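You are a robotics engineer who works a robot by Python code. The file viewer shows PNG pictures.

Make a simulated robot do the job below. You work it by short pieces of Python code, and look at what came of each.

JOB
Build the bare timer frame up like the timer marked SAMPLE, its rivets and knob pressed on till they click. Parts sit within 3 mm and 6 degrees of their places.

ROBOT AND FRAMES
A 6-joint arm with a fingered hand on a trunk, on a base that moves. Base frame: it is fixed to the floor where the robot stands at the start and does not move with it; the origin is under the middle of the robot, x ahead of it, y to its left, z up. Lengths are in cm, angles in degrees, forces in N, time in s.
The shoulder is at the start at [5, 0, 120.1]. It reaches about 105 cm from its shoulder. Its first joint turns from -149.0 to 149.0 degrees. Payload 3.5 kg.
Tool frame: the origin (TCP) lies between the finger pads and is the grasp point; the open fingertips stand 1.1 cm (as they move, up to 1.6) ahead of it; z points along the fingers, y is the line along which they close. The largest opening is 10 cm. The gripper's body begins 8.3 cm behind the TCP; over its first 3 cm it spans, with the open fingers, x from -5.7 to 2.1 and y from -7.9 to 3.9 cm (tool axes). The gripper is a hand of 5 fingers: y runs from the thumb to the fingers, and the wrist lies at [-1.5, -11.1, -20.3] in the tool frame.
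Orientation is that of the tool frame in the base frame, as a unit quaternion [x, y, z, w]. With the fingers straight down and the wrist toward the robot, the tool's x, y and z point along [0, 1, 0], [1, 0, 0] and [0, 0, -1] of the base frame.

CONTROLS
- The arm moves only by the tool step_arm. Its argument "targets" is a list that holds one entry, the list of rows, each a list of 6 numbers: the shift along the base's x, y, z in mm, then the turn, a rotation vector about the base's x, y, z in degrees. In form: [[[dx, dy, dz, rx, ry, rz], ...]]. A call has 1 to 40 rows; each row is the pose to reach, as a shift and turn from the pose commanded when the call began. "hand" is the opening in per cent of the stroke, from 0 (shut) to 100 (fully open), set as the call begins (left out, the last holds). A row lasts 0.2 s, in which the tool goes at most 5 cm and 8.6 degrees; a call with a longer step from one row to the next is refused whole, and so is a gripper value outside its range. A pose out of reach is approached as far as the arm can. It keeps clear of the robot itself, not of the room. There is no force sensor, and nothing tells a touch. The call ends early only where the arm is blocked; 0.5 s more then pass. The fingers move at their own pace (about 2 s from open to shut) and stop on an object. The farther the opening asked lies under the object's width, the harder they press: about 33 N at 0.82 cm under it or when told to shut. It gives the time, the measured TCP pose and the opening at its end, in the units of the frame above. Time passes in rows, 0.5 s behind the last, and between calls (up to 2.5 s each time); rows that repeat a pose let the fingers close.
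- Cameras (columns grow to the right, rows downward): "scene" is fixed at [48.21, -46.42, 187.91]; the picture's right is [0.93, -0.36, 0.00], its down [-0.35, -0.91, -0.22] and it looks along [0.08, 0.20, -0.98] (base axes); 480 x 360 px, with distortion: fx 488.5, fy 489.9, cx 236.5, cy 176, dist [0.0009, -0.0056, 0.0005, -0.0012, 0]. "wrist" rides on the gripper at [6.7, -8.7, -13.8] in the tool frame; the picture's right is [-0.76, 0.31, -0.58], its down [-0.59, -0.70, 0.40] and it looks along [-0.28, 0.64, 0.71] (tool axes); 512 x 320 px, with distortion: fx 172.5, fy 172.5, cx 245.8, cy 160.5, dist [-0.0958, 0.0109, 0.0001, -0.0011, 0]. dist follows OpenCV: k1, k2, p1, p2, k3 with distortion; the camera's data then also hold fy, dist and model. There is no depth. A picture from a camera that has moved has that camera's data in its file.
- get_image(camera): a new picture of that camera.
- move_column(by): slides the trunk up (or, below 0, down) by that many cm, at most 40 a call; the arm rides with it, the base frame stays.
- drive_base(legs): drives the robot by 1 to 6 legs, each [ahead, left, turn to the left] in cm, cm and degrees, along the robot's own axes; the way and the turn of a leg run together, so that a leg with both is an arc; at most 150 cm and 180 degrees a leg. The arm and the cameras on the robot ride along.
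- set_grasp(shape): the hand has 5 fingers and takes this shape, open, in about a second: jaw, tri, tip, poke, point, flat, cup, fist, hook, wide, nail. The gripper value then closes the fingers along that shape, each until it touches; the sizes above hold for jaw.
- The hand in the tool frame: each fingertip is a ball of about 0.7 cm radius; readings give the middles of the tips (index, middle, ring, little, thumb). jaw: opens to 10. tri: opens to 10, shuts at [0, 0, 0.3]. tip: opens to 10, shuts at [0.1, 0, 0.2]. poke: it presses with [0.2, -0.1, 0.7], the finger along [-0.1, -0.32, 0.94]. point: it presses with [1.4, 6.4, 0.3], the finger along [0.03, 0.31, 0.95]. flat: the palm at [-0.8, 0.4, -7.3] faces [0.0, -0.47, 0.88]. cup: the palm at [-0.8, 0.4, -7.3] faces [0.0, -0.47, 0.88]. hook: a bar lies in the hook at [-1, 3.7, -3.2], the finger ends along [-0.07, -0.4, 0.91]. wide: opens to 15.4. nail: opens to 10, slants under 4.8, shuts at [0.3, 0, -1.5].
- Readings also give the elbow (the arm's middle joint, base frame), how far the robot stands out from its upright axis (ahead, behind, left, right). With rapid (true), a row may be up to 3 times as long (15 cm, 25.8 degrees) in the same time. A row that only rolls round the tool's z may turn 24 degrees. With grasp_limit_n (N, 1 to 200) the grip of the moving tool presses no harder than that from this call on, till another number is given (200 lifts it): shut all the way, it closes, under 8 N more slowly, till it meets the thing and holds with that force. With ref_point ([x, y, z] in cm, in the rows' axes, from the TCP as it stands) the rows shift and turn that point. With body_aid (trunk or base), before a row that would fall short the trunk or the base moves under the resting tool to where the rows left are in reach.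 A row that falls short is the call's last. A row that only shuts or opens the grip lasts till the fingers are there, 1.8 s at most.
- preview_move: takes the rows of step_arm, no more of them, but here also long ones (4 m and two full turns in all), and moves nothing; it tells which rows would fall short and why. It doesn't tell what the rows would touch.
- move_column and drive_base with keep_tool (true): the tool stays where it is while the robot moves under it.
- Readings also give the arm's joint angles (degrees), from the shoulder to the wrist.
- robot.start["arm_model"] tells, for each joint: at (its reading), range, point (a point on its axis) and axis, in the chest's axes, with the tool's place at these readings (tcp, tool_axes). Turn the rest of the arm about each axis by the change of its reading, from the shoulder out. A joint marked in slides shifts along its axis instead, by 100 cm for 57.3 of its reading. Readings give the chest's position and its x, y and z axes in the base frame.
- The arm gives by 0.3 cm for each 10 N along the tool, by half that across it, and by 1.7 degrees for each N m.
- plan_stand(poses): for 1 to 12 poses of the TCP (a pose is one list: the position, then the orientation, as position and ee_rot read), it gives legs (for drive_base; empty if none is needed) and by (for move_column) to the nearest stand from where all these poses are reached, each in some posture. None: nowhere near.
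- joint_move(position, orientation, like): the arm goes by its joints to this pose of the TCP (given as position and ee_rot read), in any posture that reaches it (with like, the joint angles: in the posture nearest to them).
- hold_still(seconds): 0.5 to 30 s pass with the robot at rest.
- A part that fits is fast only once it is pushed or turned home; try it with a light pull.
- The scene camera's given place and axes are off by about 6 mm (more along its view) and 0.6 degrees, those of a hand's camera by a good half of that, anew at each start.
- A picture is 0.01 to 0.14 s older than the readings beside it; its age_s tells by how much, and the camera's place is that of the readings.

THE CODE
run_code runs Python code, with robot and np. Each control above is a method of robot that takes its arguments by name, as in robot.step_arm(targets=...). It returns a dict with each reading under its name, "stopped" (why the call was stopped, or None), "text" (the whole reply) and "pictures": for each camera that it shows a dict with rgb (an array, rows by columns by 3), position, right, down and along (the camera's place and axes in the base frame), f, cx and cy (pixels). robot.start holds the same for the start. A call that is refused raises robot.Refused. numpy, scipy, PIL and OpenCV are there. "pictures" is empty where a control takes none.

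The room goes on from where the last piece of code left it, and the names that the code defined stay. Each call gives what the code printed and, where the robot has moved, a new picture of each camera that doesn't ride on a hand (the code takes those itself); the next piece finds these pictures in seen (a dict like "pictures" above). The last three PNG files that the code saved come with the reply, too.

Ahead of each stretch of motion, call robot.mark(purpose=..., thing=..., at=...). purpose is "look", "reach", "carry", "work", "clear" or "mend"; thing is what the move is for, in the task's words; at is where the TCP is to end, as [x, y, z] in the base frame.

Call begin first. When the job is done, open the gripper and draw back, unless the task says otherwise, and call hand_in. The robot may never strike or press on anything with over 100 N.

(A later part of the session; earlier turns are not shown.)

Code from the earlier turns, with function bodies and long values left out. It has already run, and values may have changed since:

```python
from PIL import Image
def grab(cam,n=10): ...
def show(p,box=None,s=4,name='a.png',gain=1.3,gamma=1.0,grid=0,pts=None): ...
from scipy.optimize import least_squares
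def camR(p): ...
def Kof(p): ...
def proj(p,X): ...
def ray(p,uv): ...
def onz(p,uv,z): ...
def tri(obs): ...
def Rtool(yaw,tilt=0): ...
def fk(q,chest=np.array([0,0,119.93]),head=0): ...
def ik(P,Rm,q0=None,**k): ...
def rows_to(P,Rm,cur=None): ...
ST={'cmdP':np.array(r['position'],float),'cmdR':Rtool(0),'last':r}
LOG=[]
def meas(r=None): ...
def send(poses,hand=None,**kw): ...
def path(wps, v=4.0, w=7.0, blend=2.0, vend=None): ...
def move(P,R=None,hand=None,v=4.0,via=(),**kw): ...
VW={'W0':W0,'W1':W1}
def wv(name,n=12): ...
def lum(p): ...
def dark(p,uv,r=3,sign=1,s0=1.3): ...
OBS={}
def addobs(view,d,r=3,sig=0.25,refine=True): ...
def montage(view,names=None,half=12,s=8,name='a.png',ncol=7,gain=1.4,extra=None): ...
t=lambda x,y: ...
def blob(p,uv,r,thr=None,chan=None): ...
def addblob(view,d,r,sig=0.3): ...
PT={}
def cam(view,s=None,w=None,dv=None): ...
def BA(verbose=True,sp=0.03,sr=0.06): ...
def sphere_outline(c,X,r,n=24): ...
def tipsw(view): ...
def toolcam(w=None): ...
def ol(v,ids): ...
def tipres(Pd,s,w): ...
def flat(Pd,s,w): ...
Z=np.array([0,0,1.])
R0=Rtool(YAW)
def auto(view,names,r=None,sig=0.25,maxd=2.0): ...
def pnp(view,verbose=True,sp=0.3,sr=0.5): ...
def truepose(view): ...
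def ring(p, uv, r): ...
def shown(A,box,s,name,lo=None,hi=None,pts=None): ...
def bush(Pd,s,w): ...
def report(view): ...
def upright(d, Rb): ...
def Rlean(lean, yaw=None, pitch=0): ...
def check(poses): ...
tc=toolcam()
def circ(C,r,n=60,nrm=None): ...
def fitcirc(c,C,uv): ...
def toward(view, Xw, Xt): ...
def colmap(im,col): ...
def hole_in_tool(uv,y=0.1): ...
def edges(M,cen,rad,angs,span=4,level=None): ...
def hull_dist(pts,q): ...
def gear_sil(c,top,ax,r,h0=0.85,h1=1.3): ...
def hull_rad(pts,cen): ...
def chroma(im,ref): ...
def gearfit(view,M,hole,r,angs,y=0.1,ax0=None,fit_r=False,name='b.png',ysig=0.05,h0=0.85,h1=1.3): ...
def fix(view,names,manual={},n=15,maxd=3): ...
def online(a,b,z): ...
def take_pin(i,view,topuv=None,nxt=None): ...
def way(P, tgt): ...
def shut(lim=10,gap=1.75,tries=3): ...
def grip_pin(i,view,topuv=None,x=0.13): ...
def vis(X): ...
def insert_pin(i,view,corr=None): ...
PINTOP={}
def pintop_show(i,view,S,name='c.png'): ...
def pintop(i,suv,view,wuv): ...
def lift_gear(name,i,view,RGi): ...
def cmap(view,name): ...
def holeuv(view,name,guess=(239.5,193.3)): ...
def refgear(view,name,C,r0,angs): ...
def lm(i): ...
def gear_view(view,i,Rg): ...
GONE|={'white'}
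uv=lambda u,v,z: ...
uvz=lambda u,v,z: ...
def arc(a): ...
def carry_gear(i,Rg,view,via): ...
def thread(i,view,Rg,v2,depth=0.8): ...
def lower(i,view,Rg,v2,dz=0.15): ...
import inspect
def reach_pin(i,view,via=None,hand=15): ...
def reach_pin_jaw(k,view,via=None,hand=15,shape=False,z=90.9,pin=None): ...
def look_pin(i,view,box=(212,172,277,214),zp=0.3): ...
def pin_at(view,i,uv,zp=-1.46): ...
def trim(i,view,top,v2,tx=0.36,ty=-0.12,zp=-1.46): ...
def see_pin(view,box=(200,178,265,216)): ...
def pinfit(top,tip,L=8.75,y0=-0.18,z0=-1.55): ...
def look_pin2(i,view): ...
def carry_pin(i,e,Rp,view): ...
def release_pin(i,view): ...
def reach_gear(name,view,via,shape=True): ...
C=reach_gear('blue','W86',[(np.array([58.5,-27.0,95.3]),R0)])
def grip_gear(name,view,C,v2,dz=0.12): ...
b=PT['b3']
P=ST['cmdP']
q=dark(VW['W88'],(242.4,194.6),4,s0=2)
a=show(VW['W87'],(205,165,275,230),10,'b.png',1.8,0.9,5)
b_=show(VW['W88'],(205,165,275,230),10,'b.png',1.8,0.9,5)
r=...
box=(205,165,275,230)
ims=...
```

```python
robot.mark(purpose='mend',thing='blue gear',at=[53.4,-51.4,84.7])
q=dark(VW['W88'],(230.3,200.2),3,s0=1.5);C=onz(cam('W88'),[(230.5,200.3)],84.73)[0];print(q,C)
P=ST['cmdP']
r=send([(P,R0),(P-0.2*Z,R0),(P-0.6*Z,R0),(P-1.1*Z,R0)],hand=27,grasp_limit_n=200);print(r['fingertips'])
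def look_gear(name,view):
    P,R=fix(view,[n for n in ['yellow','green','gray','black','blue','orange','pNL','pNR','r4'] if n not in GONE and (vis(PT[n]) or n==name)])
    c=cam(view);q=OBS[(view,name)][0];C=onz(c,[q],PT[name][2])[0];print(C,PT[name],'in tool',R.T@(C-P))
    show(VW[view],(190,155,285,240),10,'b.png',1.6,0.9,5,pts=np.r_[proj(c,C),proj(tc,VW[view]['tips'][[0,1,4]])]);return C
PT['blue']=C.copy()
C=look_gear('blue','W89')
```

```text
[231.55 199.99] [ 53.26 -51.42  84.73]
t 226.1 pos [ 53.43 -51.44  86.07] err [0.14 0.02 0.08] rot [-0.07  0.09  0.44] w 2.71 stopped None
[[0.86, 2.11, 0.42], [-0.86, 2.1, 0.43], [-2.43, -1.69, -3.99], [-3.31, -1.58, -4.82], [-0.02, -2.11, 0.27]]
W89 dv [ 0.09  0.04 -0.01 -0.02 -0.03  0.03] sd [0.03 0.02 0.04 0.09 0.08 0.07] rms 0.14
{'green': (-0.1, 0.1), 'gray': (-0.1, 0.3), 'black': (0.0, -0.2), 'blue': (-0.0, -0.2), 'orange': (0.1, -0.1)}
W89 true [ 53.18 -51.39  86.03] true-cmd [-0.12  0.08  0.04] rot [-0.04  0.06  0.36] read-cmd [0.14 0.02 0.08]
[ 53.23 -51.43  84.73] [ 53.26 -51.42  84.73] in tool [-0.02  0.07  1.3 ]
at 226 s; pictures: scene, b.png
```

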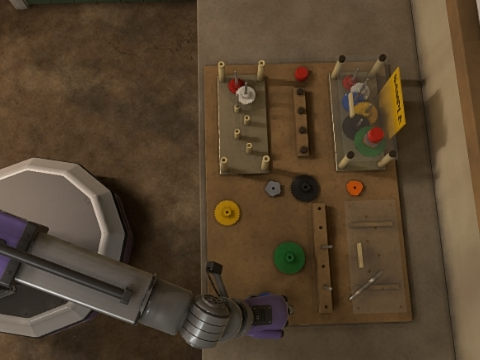

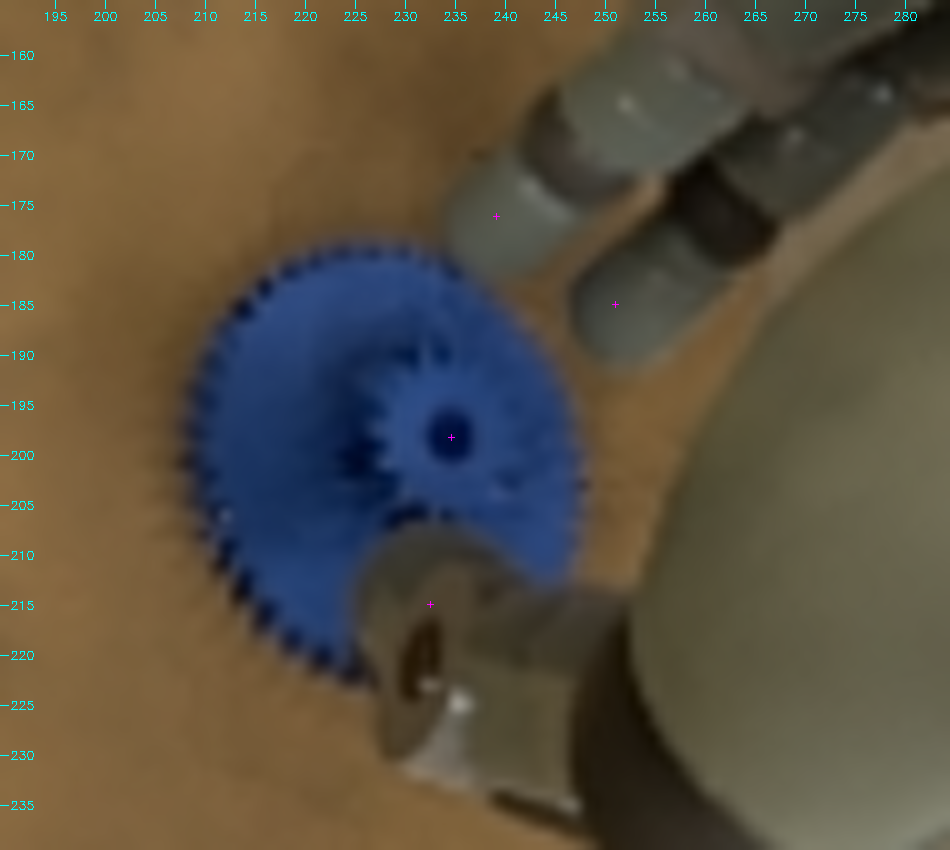

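```python
def grip_gear(name,view,C,v2,zt=84.62,lim=9,n=8):
    g=toward(view,np.array([C[0],C[1],zt]),np.array([0.0,-0.15,0.0]));P=ST['cmdP']
    robot.mark(purpose='reach',thing=name+' gear',at=list(g))
    send([(np.r_[g[:2],P[2]-0.35],R0),(g+0.25*Z,R0),(g,R0)])
    r=send([(g,R0)]*n,hand=0,grasp_limit_n=lim);print(r['fingertips'])
    P,R=fix(v2,[n for n in ['yellow','green','gray','black','blue','orange','pNL','pNR','r4'] if n not in GONE and vis(PT[n]) and n!=name])
    show(VW[v2],(195,155,290,240),10,'b.png',1.8,0.9,5,pts=np.r_[proj(cam(v2),C),proj(tc,VW[v2]['tips'][[0,1,4]])])
    print('gear top in tool',R.T@(C-P))
grip_gear('blue','W89',C,'W90')
```

```text
t 227.2 pos [ 53.36 -51.48  84.92] err [-0.13  0.07  0.34] rot [0.03 0.16 0.28] w 2.79 stopped None
t 229.4 pos [ 53.35 -51.32  84.73] err [-0.14  0.23  0.15] rot [-0.07  0.09  0.38] w 1.68 stopped None
[[0.92, 1.15, 0.28], [-0.9, 1.84, 0.19], [-2.32, -2.1, -5.15], [-3.1, -1.8, -6.01], [-0.03, -0.83, 0.13]]
W90 dv [ 0.01 -0.1   0.01  0.02 -0.03 -0.04] sd [0.05 0.03 0.05 0.09 0.1  0.09] rms 0.14
{'green': (-0.1, 0.1), 'gray': (0.0, 0.1), 'black': (0.1, -0.3)}
W90 true [ 53.37 -51.37  84.74] true-cmd [-0.13  0.19  0.16] rot [-0.1   0.06  0.43] read-cmd [-0.14  0.23  0.15]
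gear top in tool [-0.1  -0.11  0.01]
at 229 s; pictures: scene, b.png
```

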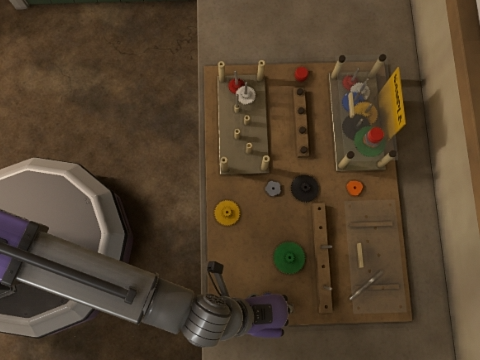

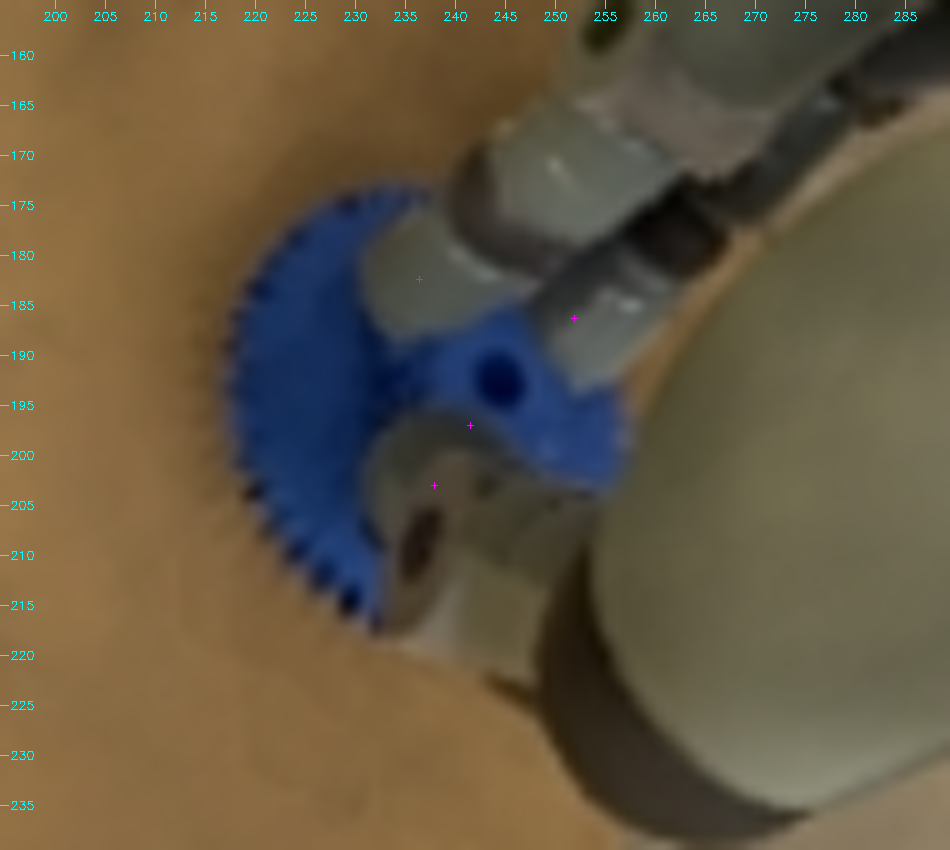

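```python
b=PT['b3'];robot.mark(purpose='carry',thing='blue gear',at=[b[0],b[1],b[2]+1.45])
P=ST['cmdP']
r=send([(P+h*Z,R0) for h in (0.15,0.5,1.2,1.9,2.3)]);print(r['fingertips'])
GONE.add('blue')
fix('W91',[n for n in ['yellow','green','gray','black','orange','pNL','pNR','r4'] if n not in GONE and vis(PT[n])],n=25)
a=show(VW['W90'],(205,160,275,230),10,'b.png',1.8,0.9,5);b_=show(VW['W91'],(205,160,275,230),10,'b.png',1.8,0.9,5)
Image.fromarray(np.hstack([a,b_])).save('b.png')
```

```text
t 230.9 pos [ 53.43 -51.41  86.83] err [-0.06  0.14 -0.05] rot [0.03 0.16 0.28] w 0.0 stopped None
[[0.92, 0.49, 0.22], [-0.79, 1.11, 0.42], [-2.41, -1.57, -4.13], [-3.21, -1.54, -4.86], [-0.07, -0.5, 0.3]]
W91 dv [ 0.06 -0.12  0.01  0.03  0.    0.  ] sd [0.05 0.03 0.05 0.09 0.09 0.08] rms 0.26
{'green': (0.1, 0.3), 'gray': (0.2, -0.1), 'black': (0.0, -0.3), 'orange': (-0.5, 0.1)}
W91 true [ 53.45 -51.37  86.86] true-cmd [-0.04  0.18 -0.02] rot [-0.04  0.15  0.36] read-cmd [-0.06  0.14 -0.05]
at 231 s; pictures: scene, b.png
```

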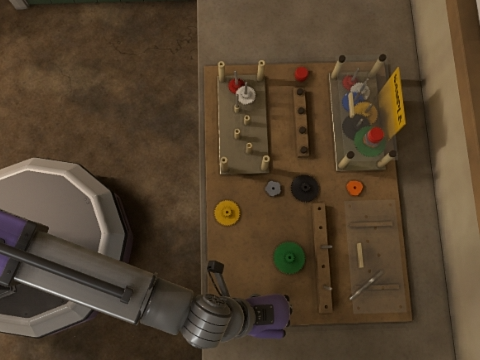

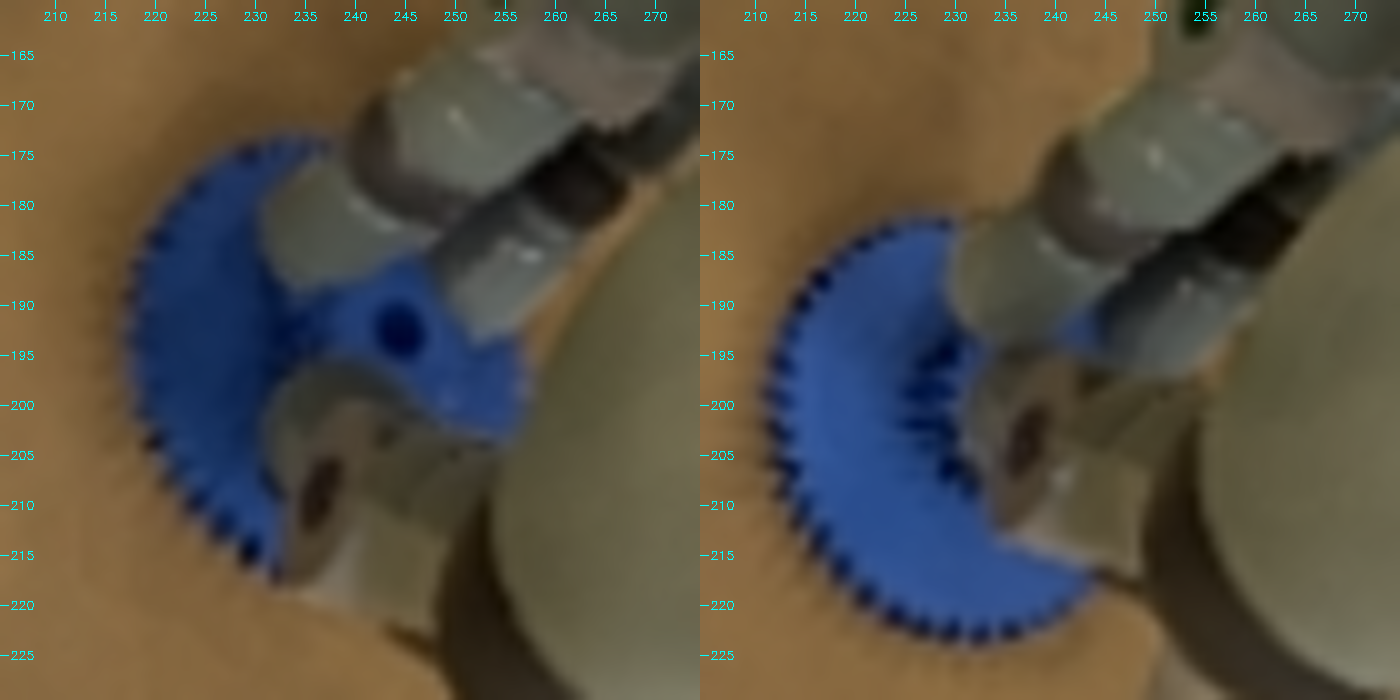

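```python
GONE.discard('blue')
robot.mark(purpose='mend',thing='blue gear',at=[53.7,-51.6,84.8])
Pt,Rt=truepose('W90');C=onz(cam('W90'),[(244.5,192.5)],84.73)[0];print(C)
PT['blue']=C.copy()
g=toward('W91',np.array([C[0],C[1],85.9]),np.array([0.0,-0.05,0.0]));P=ST['cmdP']
r=send([(P,R0),(P+(g-P)*0.3,R0),(P+(g-P)*0.7,R0),(g,R0)],hand=24,grasp_limit_n=200);print(r['fingertips'])
def look_gear(name,view,uv=None):
    P,R=fix(view,[n for n in ['yellow','green','gray','black','blue','orange','pNL','pNR','r4'] if n not in GONE and vis(PT[n]) and n!=name],n=20)
    c=cam(view);q=dark(VW[view],proj(c,PT[name])[0] if uv is None else uv,4,s0=2);C=onz(c,[q],PT[name][2])[0];print(q,C,PT[name],'in tool',R.T@(C-P))
    show(VW[view],(190,155,285,240),10,'b.png',1.6,0.9,5,pts=np.r_[proj(c,C),proj(tc,VW[view]['tips'][[0,1,4]])]);return C
C=look_gear('blue','W92')
```

```text
[ 53.79 -51.76  84.73]
t 232.9 pos [ 53.85 -51.82  85.85] err [-0.03  0.14 -0.07] rot [-0.07  0.09  0.38] w 2.0 stopped None
[[0.76, 1.94, 0.38], [-0.9, 1.88, 0.4], [-2.41, -1.57, -4.13], [-3.21, -1.54, -4.86], [0.05, -1.89, 0.32]]
W92 dv [ 0.07 -0.02  0.05  0.02 -0.02 -0.04] sd [0.06 0.03 0.05 0.09 0.09 0.08] rms 0.05
{'green': (-0.1, -0.0), 'black': (0.1, -0.0), 'orange': (0.1, -0.0)}
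W92 true [ 53.72 -51.8   85.9 ] true-cmd [-0.16  0.16 -0.03] rot [-0.03  0.07  0.34] read-cmd [-0.03  0.14 -0.07]
[137.39 119.2 ] [ 58.64 -40.68  84.73] [ 53.79 -51.76  84.73] in tool [12.12  1.    1.15]
at 233 s; pictures: scene, b.png
```

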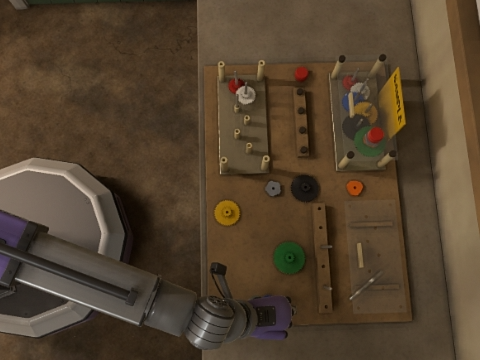

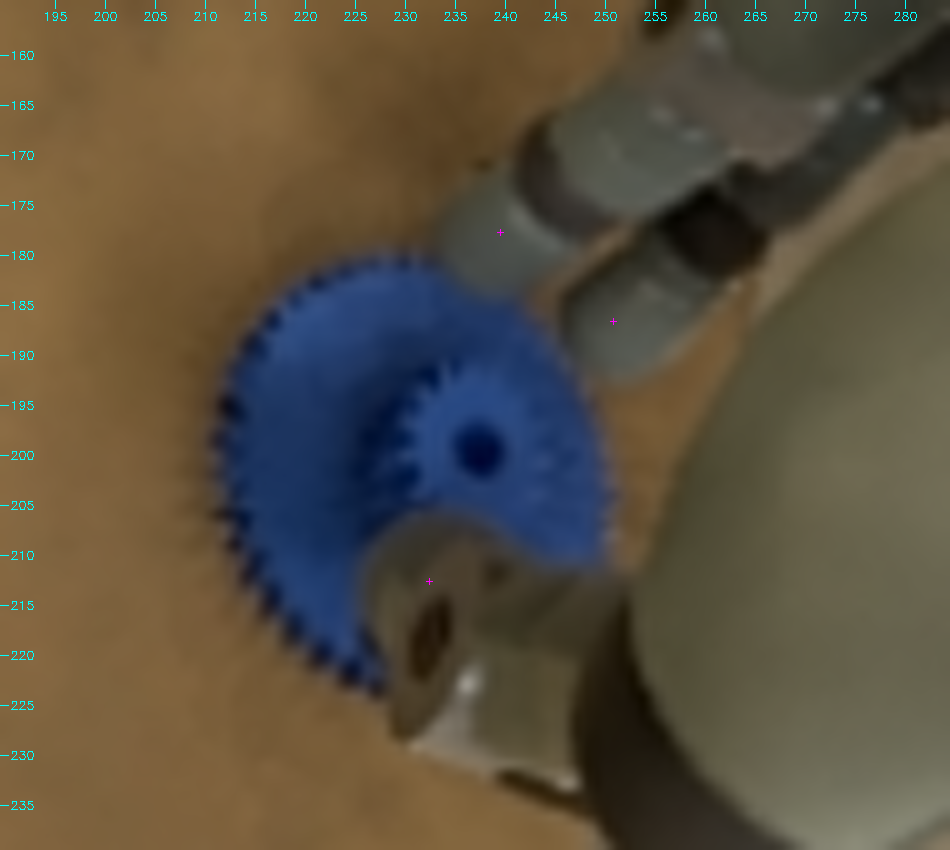

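```python
def hole(view,uv): 
    p=VW[view];ch=p['rgb'].sum(2);return blob(p,uv,4.2,chan=ch)
for v,uv in (('W86',(235.9,200.2)),('W89',(234.6,198.3)),('W92',(237.4,199.6))):
    q=hole(v,uv);c=cam(v);C=onz(c,[q],84.73)[0];M=cmap(v,'blue')
    s=gear_sil(c,C,-Z,2.4,0.97,1.43);cen=s.mean(0)
    angs=list(range(125,275,5))+list(range(-30,25,5))
    im=VW[v]['rgb'];M=(im[...,2]-0.9*im[...,0]).astype(float)
    E=edges(M,cen,hull_rad(s,cen),angs,span=3)
    def f(x): return hull_dist(gear_sil(c,C,-Z,x[0],x[1],x[2]),E)
    rr=least_squares(f,[2.4,0.97,1.43],loss='soft_l1');print(v,q,C,rr.x,np.sqrt(np.mean(rr.fun**2)))
pts=np.r_[proj(c,circ(C,0.97,24)),proj(c,circ(C-rr.x[1]*Z,rr.x[0],40)),proj(c,circ(C-rr.x[2]*Z,rr.x[0],40))]
a=show(VW[v],(205,172,258,230),14,'b.png',2.2,0.8,5,pts=pts);b_=show(VW[v],(205,172,258,230),14,'b.png',2.2,0.8,5)
Image.fromarray(np.hstack([a,b_])).save('b.png')
```

```text
W86 [235.83 200.07] [ 53.38 -51.36  84.73] [2.49 1.11 1.04] 0.14443375926189939
W89 [234.57 198.15] [ 53.24 -51.41  84.73] [2.47 1.02 1.17] 0.1668752069522691
W92 [237.5  199.75] [ 53.64 -52.12  84.73] [2.51 1.07 1.07] 0.15878746130235247
at 233 s; pictures: b.png
```

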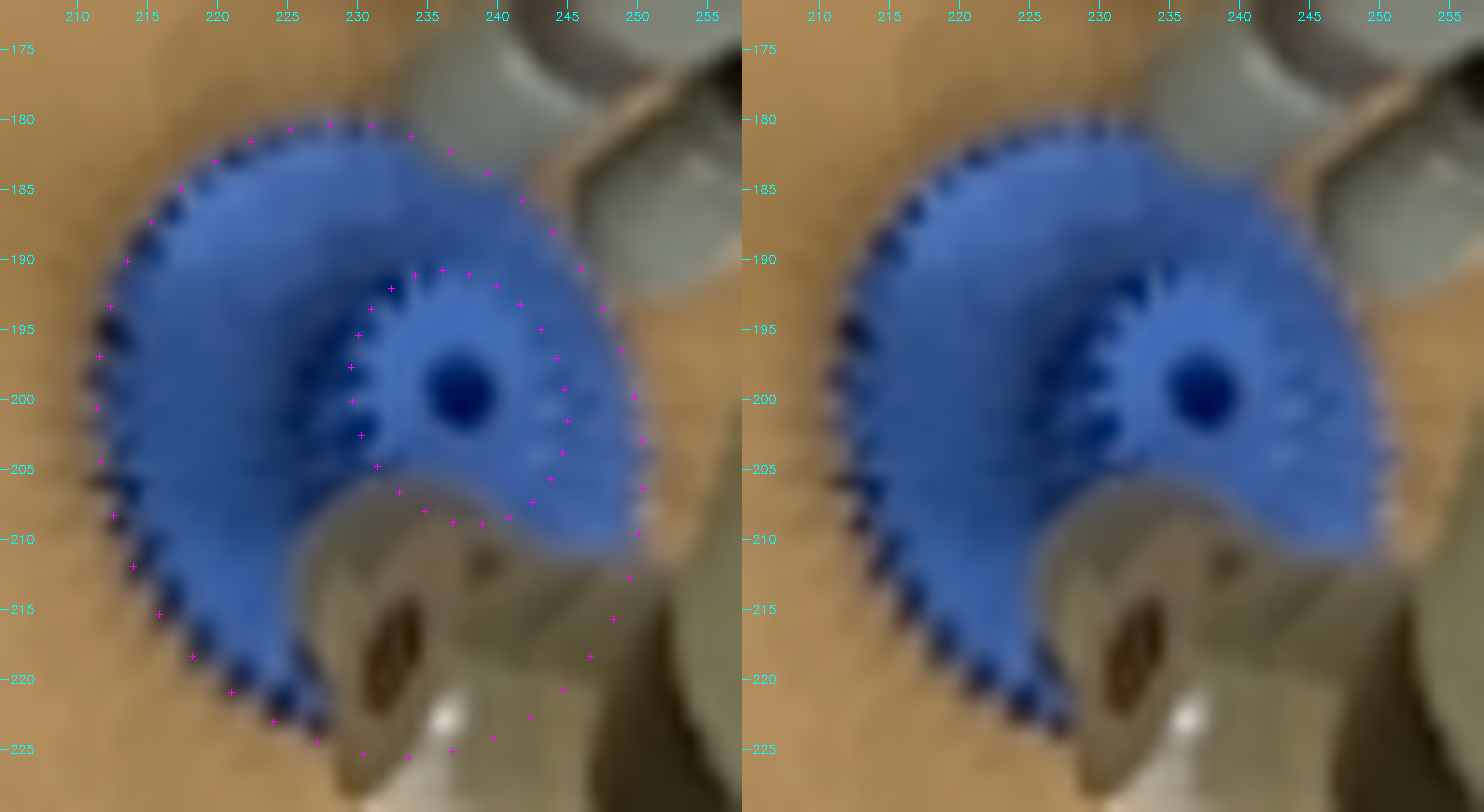

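```python
PT['blue']=C.copy()
def grip_gear(name,view,C,v2,zt=84.74,lim=3.5,n=6,hand=19):
    g=toward(view,np.array([C[0],C[1],zt]),np.array([0.0,-0.03,0.0]));P=ST['cmdP']
    robot.mark(purpose='reach',thing=name+' gear',at=list(g))
    r=send([(np.r_[g[:2],P[2]-0.1],R0),(np.r_[g[:2],P[2]-0.3],R0),(g+0.45*Z,R0),(g+0.15*Z,R0),(g,R0)],hand=hand);print(r['fingertips'])
    r=send([(g,R0)]*n,hand=0,grasp_limit_n=lim);print(r['fingertips'])
    P,R=fix(v2,[n for n in ['yellow','green','gray','black','blue','orange','pNL','pNR','r4'] if n not in GONE and vis(PT[n]) and n!=name])
    show(VW[v2],(195,155,290,240),10,'b.png',1.8,0.9,5,pts=np.r_[proj(cam(v2),C),proj(tc,VW[v2]['tips'][[0,1,4]])])
    print('gear top in tool',R.T@(C-P))
grip_gear('blue','W92',C,'W93')
```

```text
t 234.1 pos [ 53.82 -52.11  84.83] err [-0.01  0.17  0.06] rot [0.03 0.16 0.28] w 1.89 stopped None
[[0.79, 1.69, 0.38], [-0.88, 1.7, 0.44], [-2.41, -1.57, -4.13], [-3.21, -1.54, -4.86], [0.01, -1.68, 0.32]]
t 235.6 pos [ 53.77 -52.12  84.84] err [-0.06  0.16  0.07] rot [-0.07  0.09  0.28] w 1.2 stopped None
[[0.92, 1.16, 0.29], [-0.78, 1.18, 0.4], [-2.32, -1.87, -4.75], [-3.22, -1.73, -5.7], [-0.01, -1.36, 0.35]]
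W93 dv [-0.06 -0.04 -0.1  -0.    0.   -0.03] sd [0.06 0.03 0.06 0.09 0.1  0.09] rms 0.12
{'green': (-0.1, 0.2), 'black': (0.1, -0.0)}
W93 true [ 53.7  -52.11  84.99] true-cmd [-0.12  0.17  0.22] rot [-0.17  0.03  0.44] read-cmd [-0.06  0.16  0.07]
gear top in tool [-0.03 -0.06  0.26]
at 236 s; pictures: scene, b.png
```

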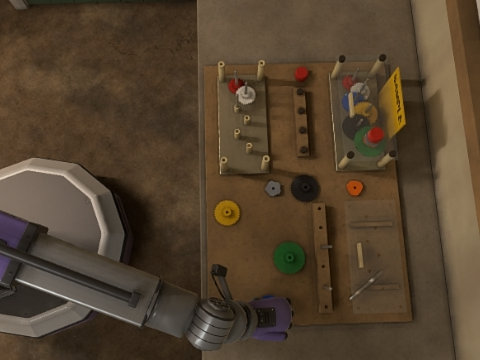

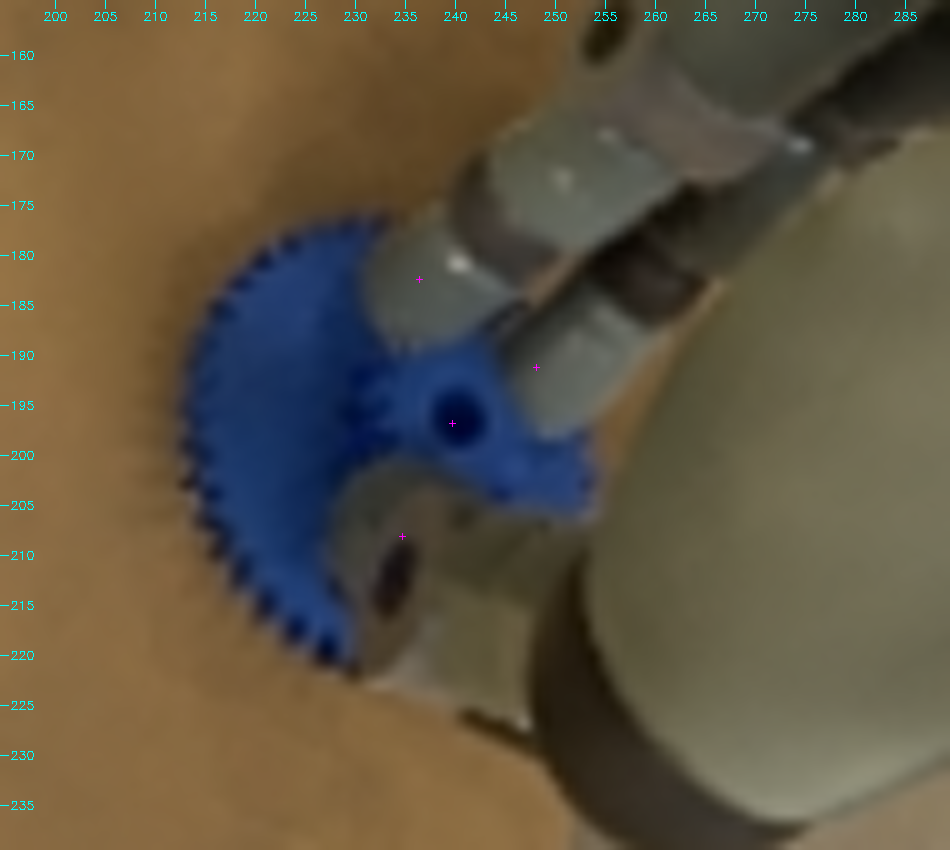

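```python
b=PT['b3'];robot.mark(purpose='carry',thing='blue gear',at=[b[0],b[1],b[2]+1.45])
P=ST['cmdP']
r=send([(P+h*Z,R0) for h in (0.1,0.4,0.9,1.4,1.7)]);print(r['fingertips'])
fix('W94',[n for n in ['yellow','green','gray','black','orange','pNL','pNR','r4'] if n not in GONE and vis(PT[n])],n=25)
a=show(VW['W93'],(205,160,275,230),10,'b.png',1.8,0.9,5);b_=show(VW['W94'],(205,160,275,230),10,'b.png',1.8,0.9,5)
Image.fromarray(np.hstack([a,b_])).save('b.png')
```

```text
t 236.9 pos [ 53.74 -52.06  86.32] err [-0.09  0.22 -0.15] rot [0.03 0.16 0.28] w 0.92 stopped None
[[0.92, 1.16, 0.29], [-0.78, 1.18, 0.4], [-2.28, -1.86, -4.94], [-3.22, -1.73, -5.7], [-0.01, -1.36, 0.35]]
W94 dv [ 0.   -0.   -0.01  0.03 -0.01 -0.11] sd [0.04 0.03 0.05 0.09 0.09 0.09] rms 0.17
{'green': (-0.3, 0.1), 'gray': (-0.1, -0.0), 'black': (0.3, -0.1), 'orange': (0.1, 0.0)}
W94 true [ 53.71 -52.06  86.34] true-cmd [-0.12  0.22 -0.12] rot [-0.03  0.13  0.32] read-cmd [-0.09  0.22 -0.15]
at 237 s; pictures: scene, b.png
```

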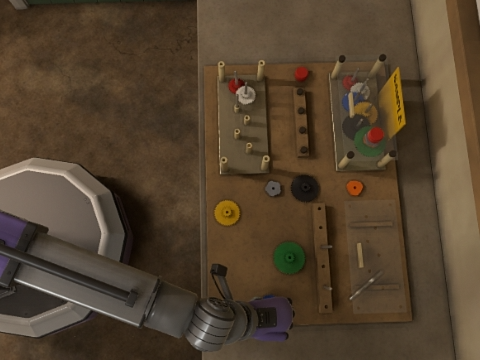

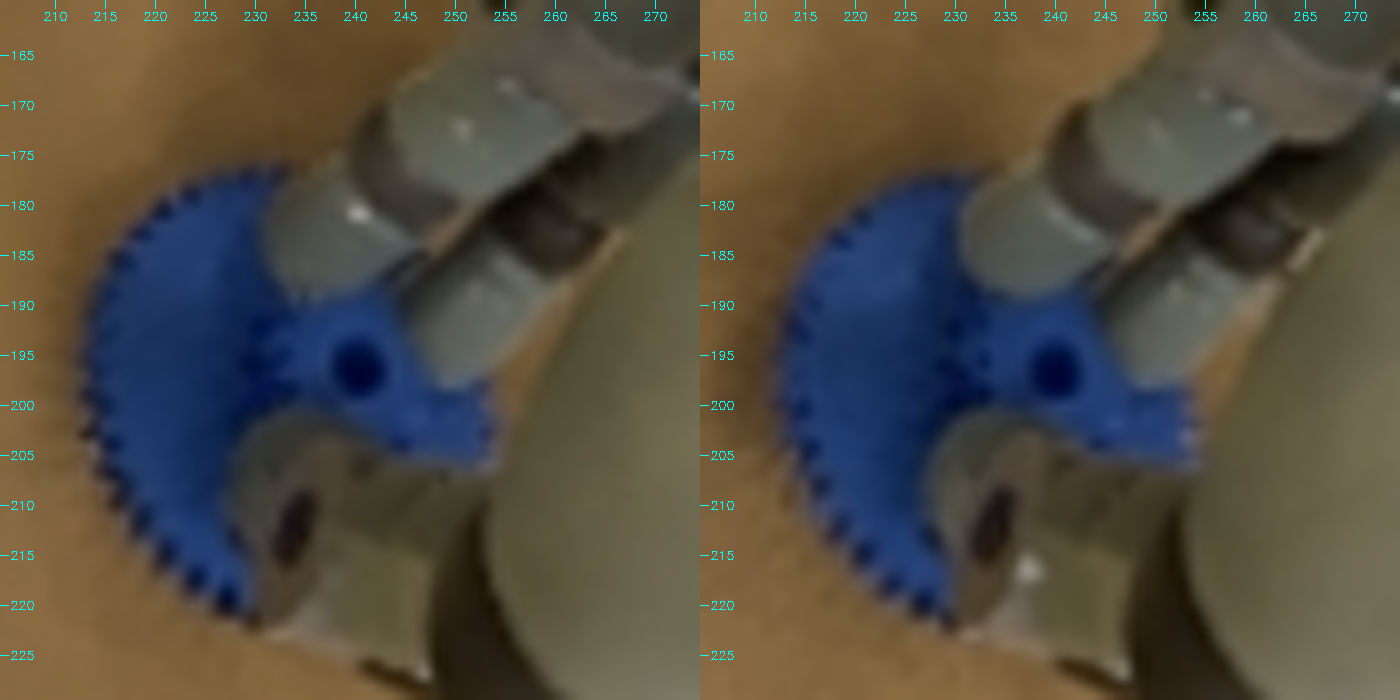

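```python
GONE.add('blue')
move(np.array([57.5,-32.5,87.6]),R0,v=2.6);print(ST['last']['fingertips'])
wv('W95',20);print(hole('W94',(240,196.4)),hole('W95',(240,196.4)))
a=show(VW['W94'],(205,160,275,230),10,'b.png',1.8,0.9,5);b_=show(VW['W95'],(205,160,275,230),10,'b.png',1.8,0.9,5)
Image.fromarray(np.hstack([a,b_])).save('b.png')
```

```text
t 240.1 pos [ 57.49 -32.46  87.55] err [-0.01  0.04 -0.05] rot [ 0.23 -0.12  0.38] w 0.93 stopped None
[[0.92, 1.16, 0.29], [-0.87, 1.2, 0.39], [-2.28, -1.86, -4.94], [-3.22, -1.73, -5.7], [-0.01, -1.36, 0.35]]
[239.94 196.9 ] [240.18 196.98]
at 240 s; pictures: scene, b.png
```

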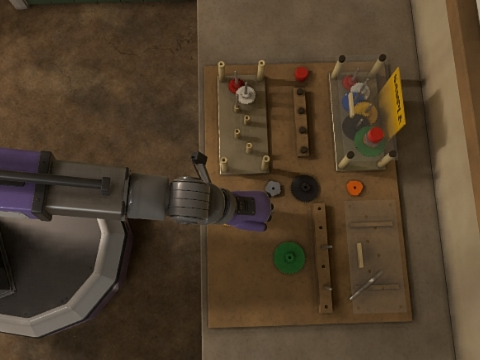

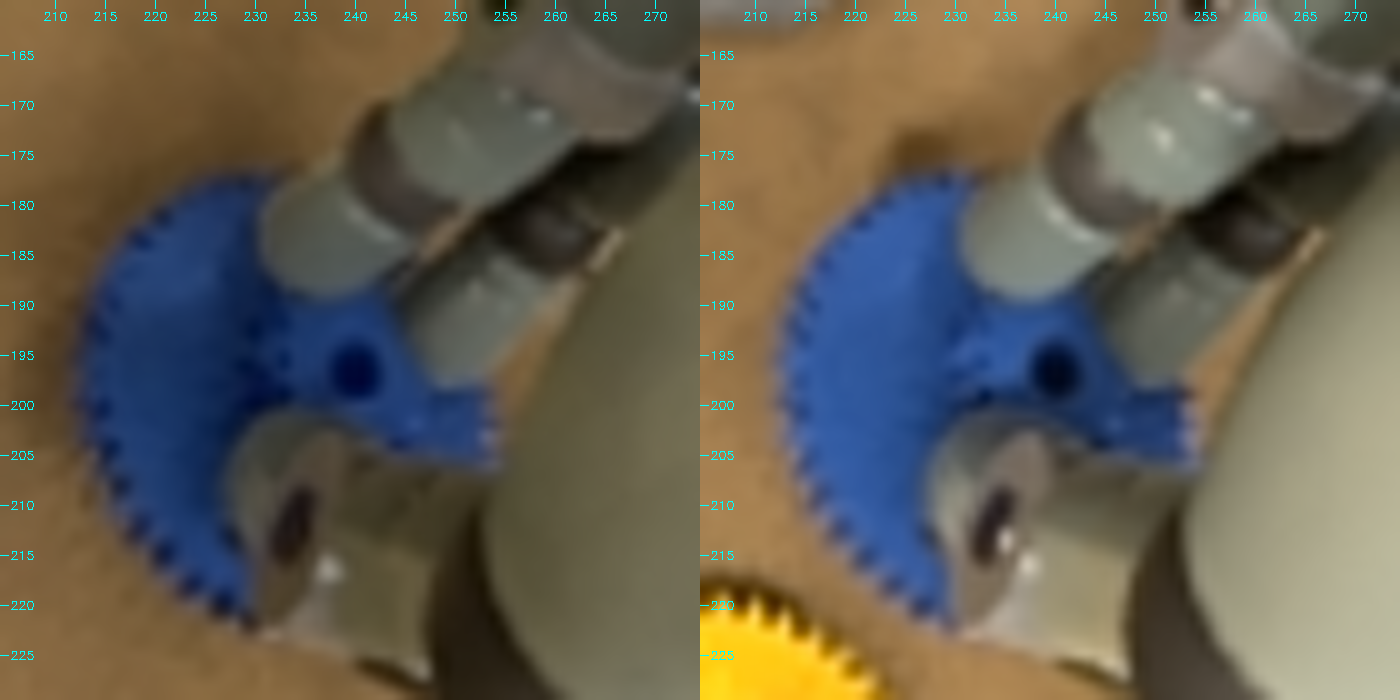

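```python
top=hole_in_tool((240.0,196.6),-0.04);ax=np.array([0,0,1.]);bot=top+1.35*ax;GR=2.45;print(top,bot)
def carry_gear(i,Rg,view,via):
    tgt=PINTOP[i]+0.6*Z-Rg@bot-np.array([-0.14,0.14,0.0])
    move(tgt,Rg,via=via+[(tgt+np.array([-0.7,-2.5,1.0]),Rg),(tgt+0.8*Z,Rg)],v=2.6);print(ST['last']['fingertips'])
    return gear_view(view,i,Rg)
carry_gear(2,R0,'W96',[(np.array([58.0,-30.3,92.0]),R0),(np.array([58.6,-26.5,95.0]),R0),(np.array([59.6,-22,95.8]),R0)])
```

```text
[-0.03 -0.04  0.22] [-0.03 -0.04  1.57]
t 243.2 pos [ 63.15 -10.12  95.18] err [ 0.06  0.05 -0.04] rot [0.   0.   0.28] w 0.0 stopped None
[[0.85, 1.0, 0.27], [-0.88, 0.52, 0.5], [-2.28, -1.73, -4.16], [-3.29, -1.61, -4.86], [0.09, -0.52, 0.43]]
W96 dv [-0.1   0.09 -0.07  0.01 -0.04 -0.04] sd [0.02 0.02 0.04 0.09 0.08 0.07] rms 0.21
{'pFL': (0.0, -0.2), 'pFR': (-0.1, 0.3), 'pNL': (-0.1, 0.1), 'yellow': (-0.0, 0.1), 'sFL': (0.2, -0.4), 'sFR': (0.2, -0.4), 'r1': (0.0, -0.2)}
W96 true [ 63.07 -10.02  95.14] true-cmd [-0.01  0.15 -0.08] rot [0.08 0.04 0.21] read-cmd [ 0.06  0.05 -0.04]
hole-pin [0.13 0.01 0.52]
at 243 s; pictures: scene, b.png
```

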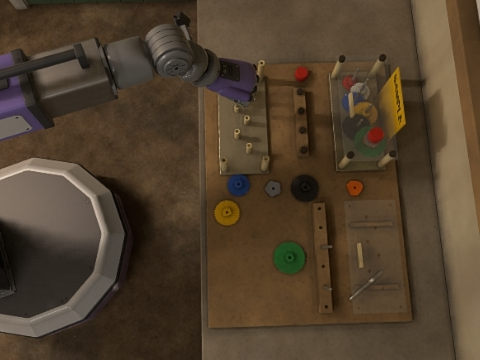

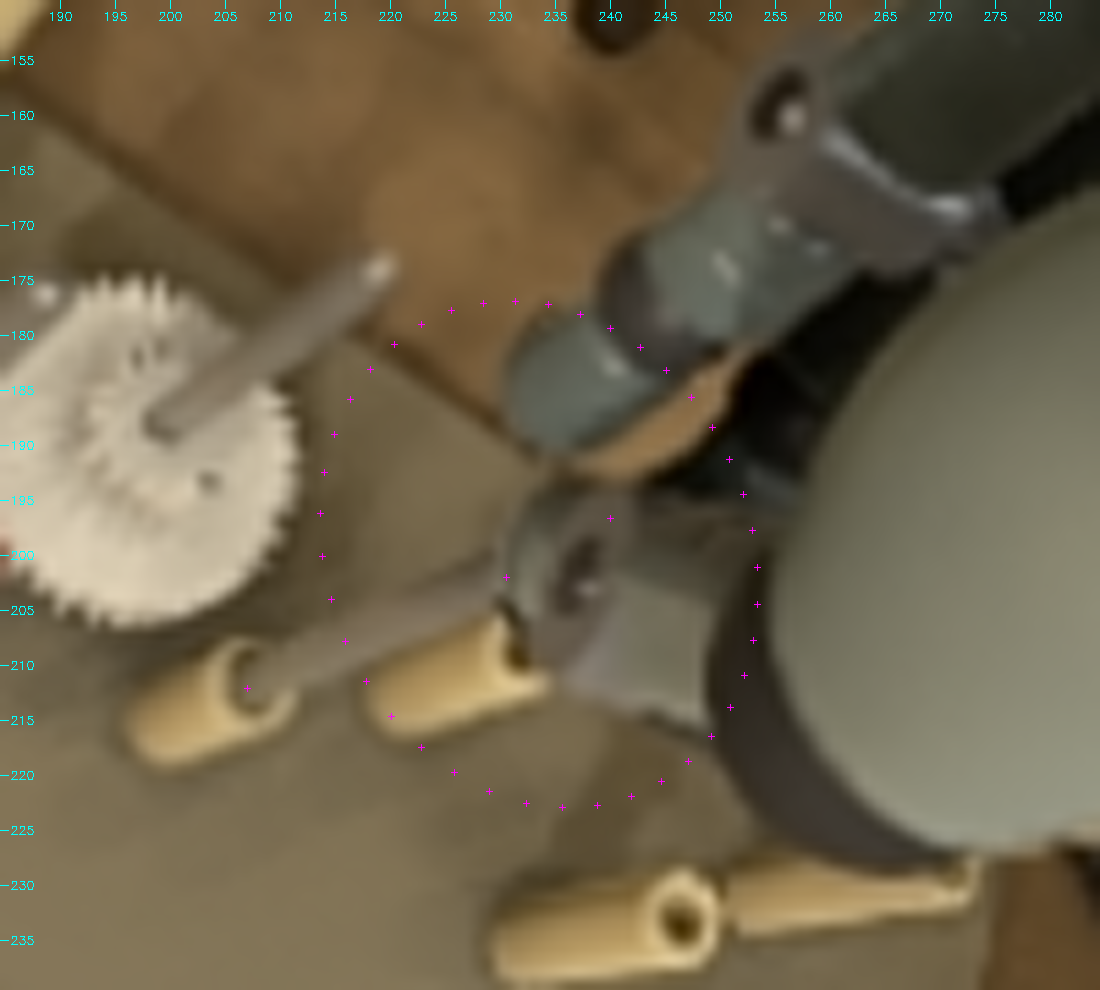

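```python
GONE.discard('blue')
S=grab('scene',20);VW['S96']=S
a=show(S,(205,140,325,235),7,'a.png',1.6,0.9,10);b_=show(VW['S0'],(205,140,325,235),7,'a.png',1.6,0.9,10)
Image.fromarray(np.hstack([a,b_])).save('a.png')
show(VW['W96'],(250,200,450,320),6,'b.png',1.6,0.9,10)
```

```text
at 243 s; pictures: a.png, b.png
```

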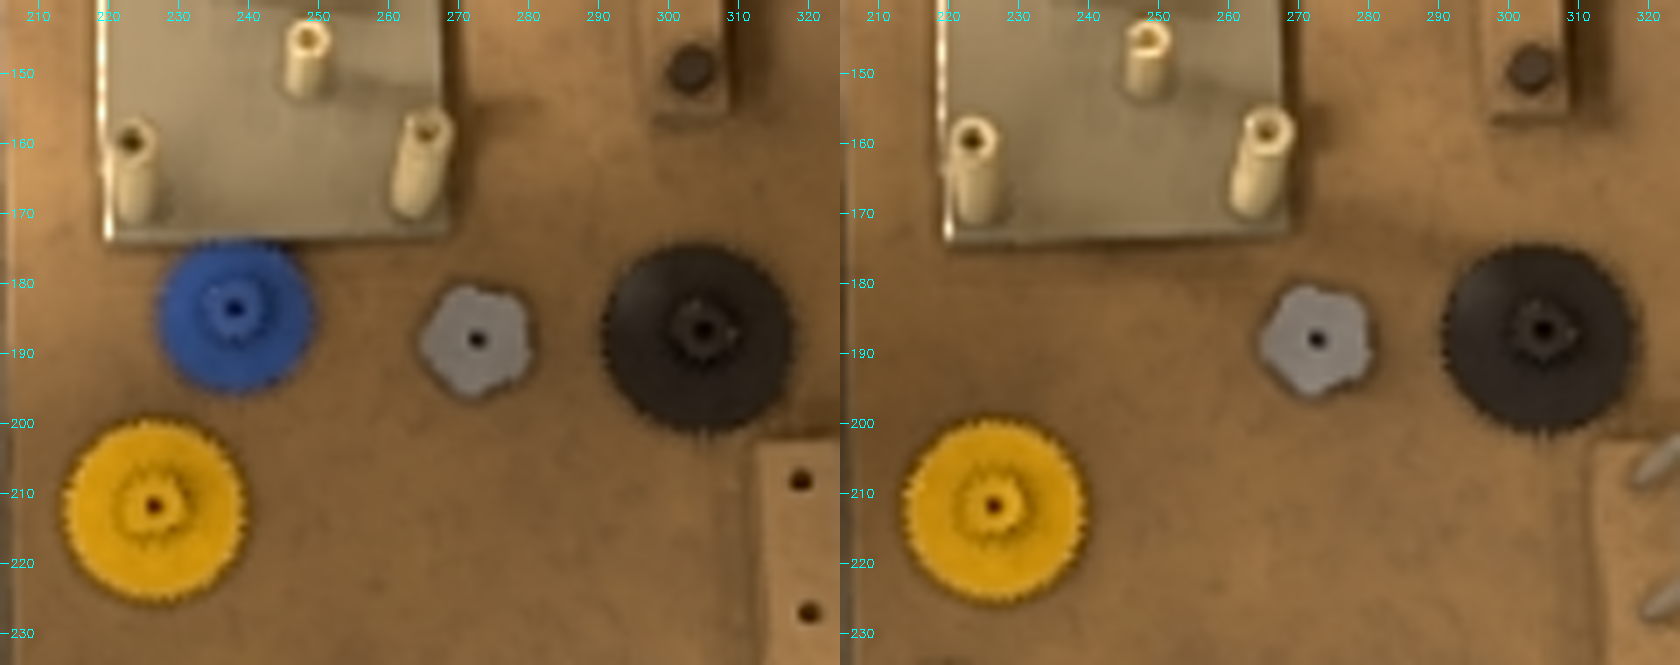

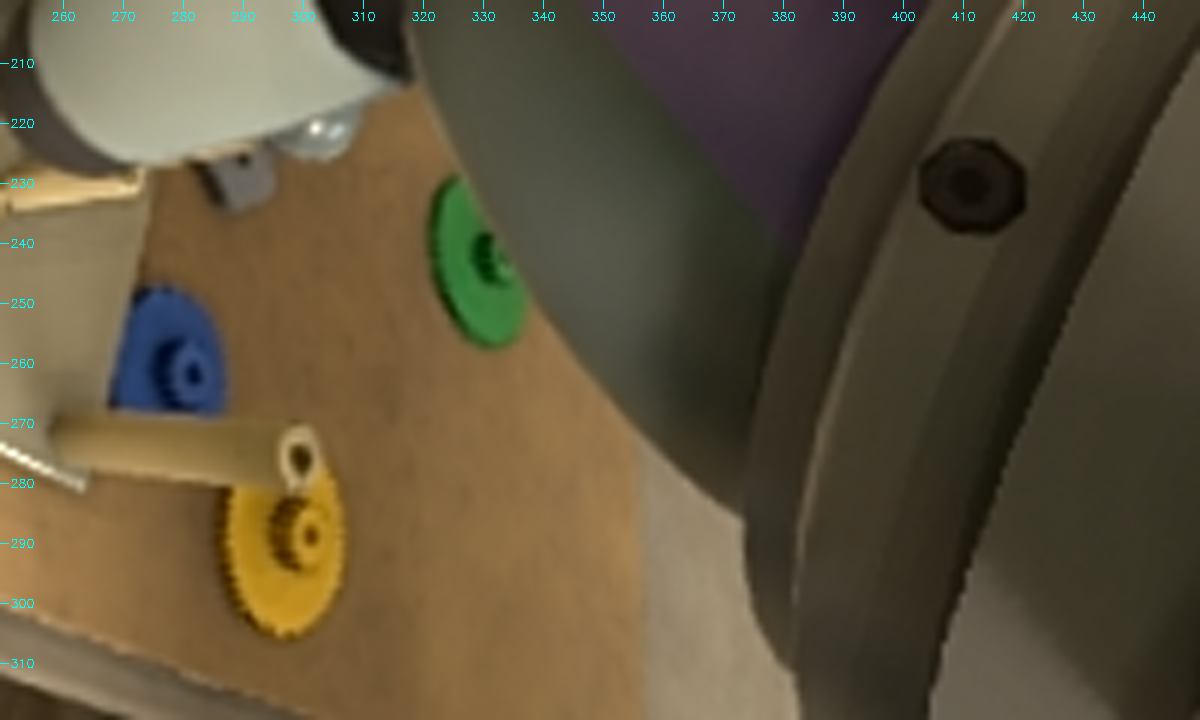

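```python
for v in ['W13','W14','W15','W16','W17','W18','W19','W20']: print(v,VW[v]['tcp'][0])
box=(212,172,268,222)
vs=['W15','W16','W17','W18','W39g','W40','W51','W94']
ims=[show(VW[v],box,8,'a.png',1.7 if v in('W94',) else 1.4,0.9,5) for v in vs]
Image.fromarray(np.vstack([np.hstack(ims[:4]),np.hstack(ims[4:])])).save('a.png')
for k in (47,48,49,50,107,108,109,110,111,112):
    if k<len(LOG): r=LOG[k][2];print(k,r['time_s'],LOG[k][0].round(2),r['joint angles'],r['chest position'])
```

```text
W13 [ 47.09 -42.35  86.92]
W14 [ 47.08 -42.21  85.95]
W15 [ 47.23 -42.32  84.68]
W16 [ 47.35 -42.45  86.45]
W17 [64.41 -4.77 97.53]
W18 [64.15 -5.3  95.04]
W19 [64.35 -5.23 93.86]
W20 [64.32 -5.41 89.48]
47 98.7 [ 48.59 -37.16  84.77] [38.6, 73.1, 0.0, 3.7, 32.9, -45.1, -32.5] [-9.69, -7.03, 120.01]
48 99.9 [ 48.59 -37.16  84.77] [38.6, 73.1, 0.0, 3.7, 32.8, -45.1, -32.4] [-9.69, -7.03, 120.0]
49 101.3 [ 48.59 -37.16  87.47] [38.6, 75.8, 0.0, 3.2, 31.6, -47.3, -30.5] [-9.68, -7.04, 120.0]
50 105.4 [65.15 -8.52 95.22] [4.5, 85.8, 0.0, 6.6, 3.5, -52.4, 18.9] [-9.66, -6.93, 119.94]
107 229.4 [ 53.49 -51.55  84.58] [41.9, 76.7, 0.0, 9.7, 19.7, -43.6, -33.1] [-9.81, -6.99, 120.14]
108 230.9 [ 53.49 -51.55  86.88] [41.8, 78.6, 0.0, 9.5, 19.0, -45.4, -32.1] [-9.65, -7.0, 119.97]
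109 232.9 [ 53.88 -51.96  85.92] [41.9, 77.8, 0.0, 9.9, 19.3, -44.7, -32.6] [-9.65, -7.0, 119.97]
110 234.1 [ 53.83 -52.28  84.77] [42.1, 77.0, 0.0, 10.2, 19.7, -44.0, -33.1] [-9.7, -6.97, 119.99]
111 235.6 [ 53.83 -52.28  84.77] [42.1, 77.0, 0.0, 10.1, 19.7, -44.0, -33.2] [-9.7, -6.97, 119.98]
112 236.9 [ 53.83 -52.28  86.47] [42.1, 78.2, 0.0, 9.9, 19.3, -45.1, -32.5] [-9.66, -7.0, 119.97]
at 243 s; pictures: a.png
```

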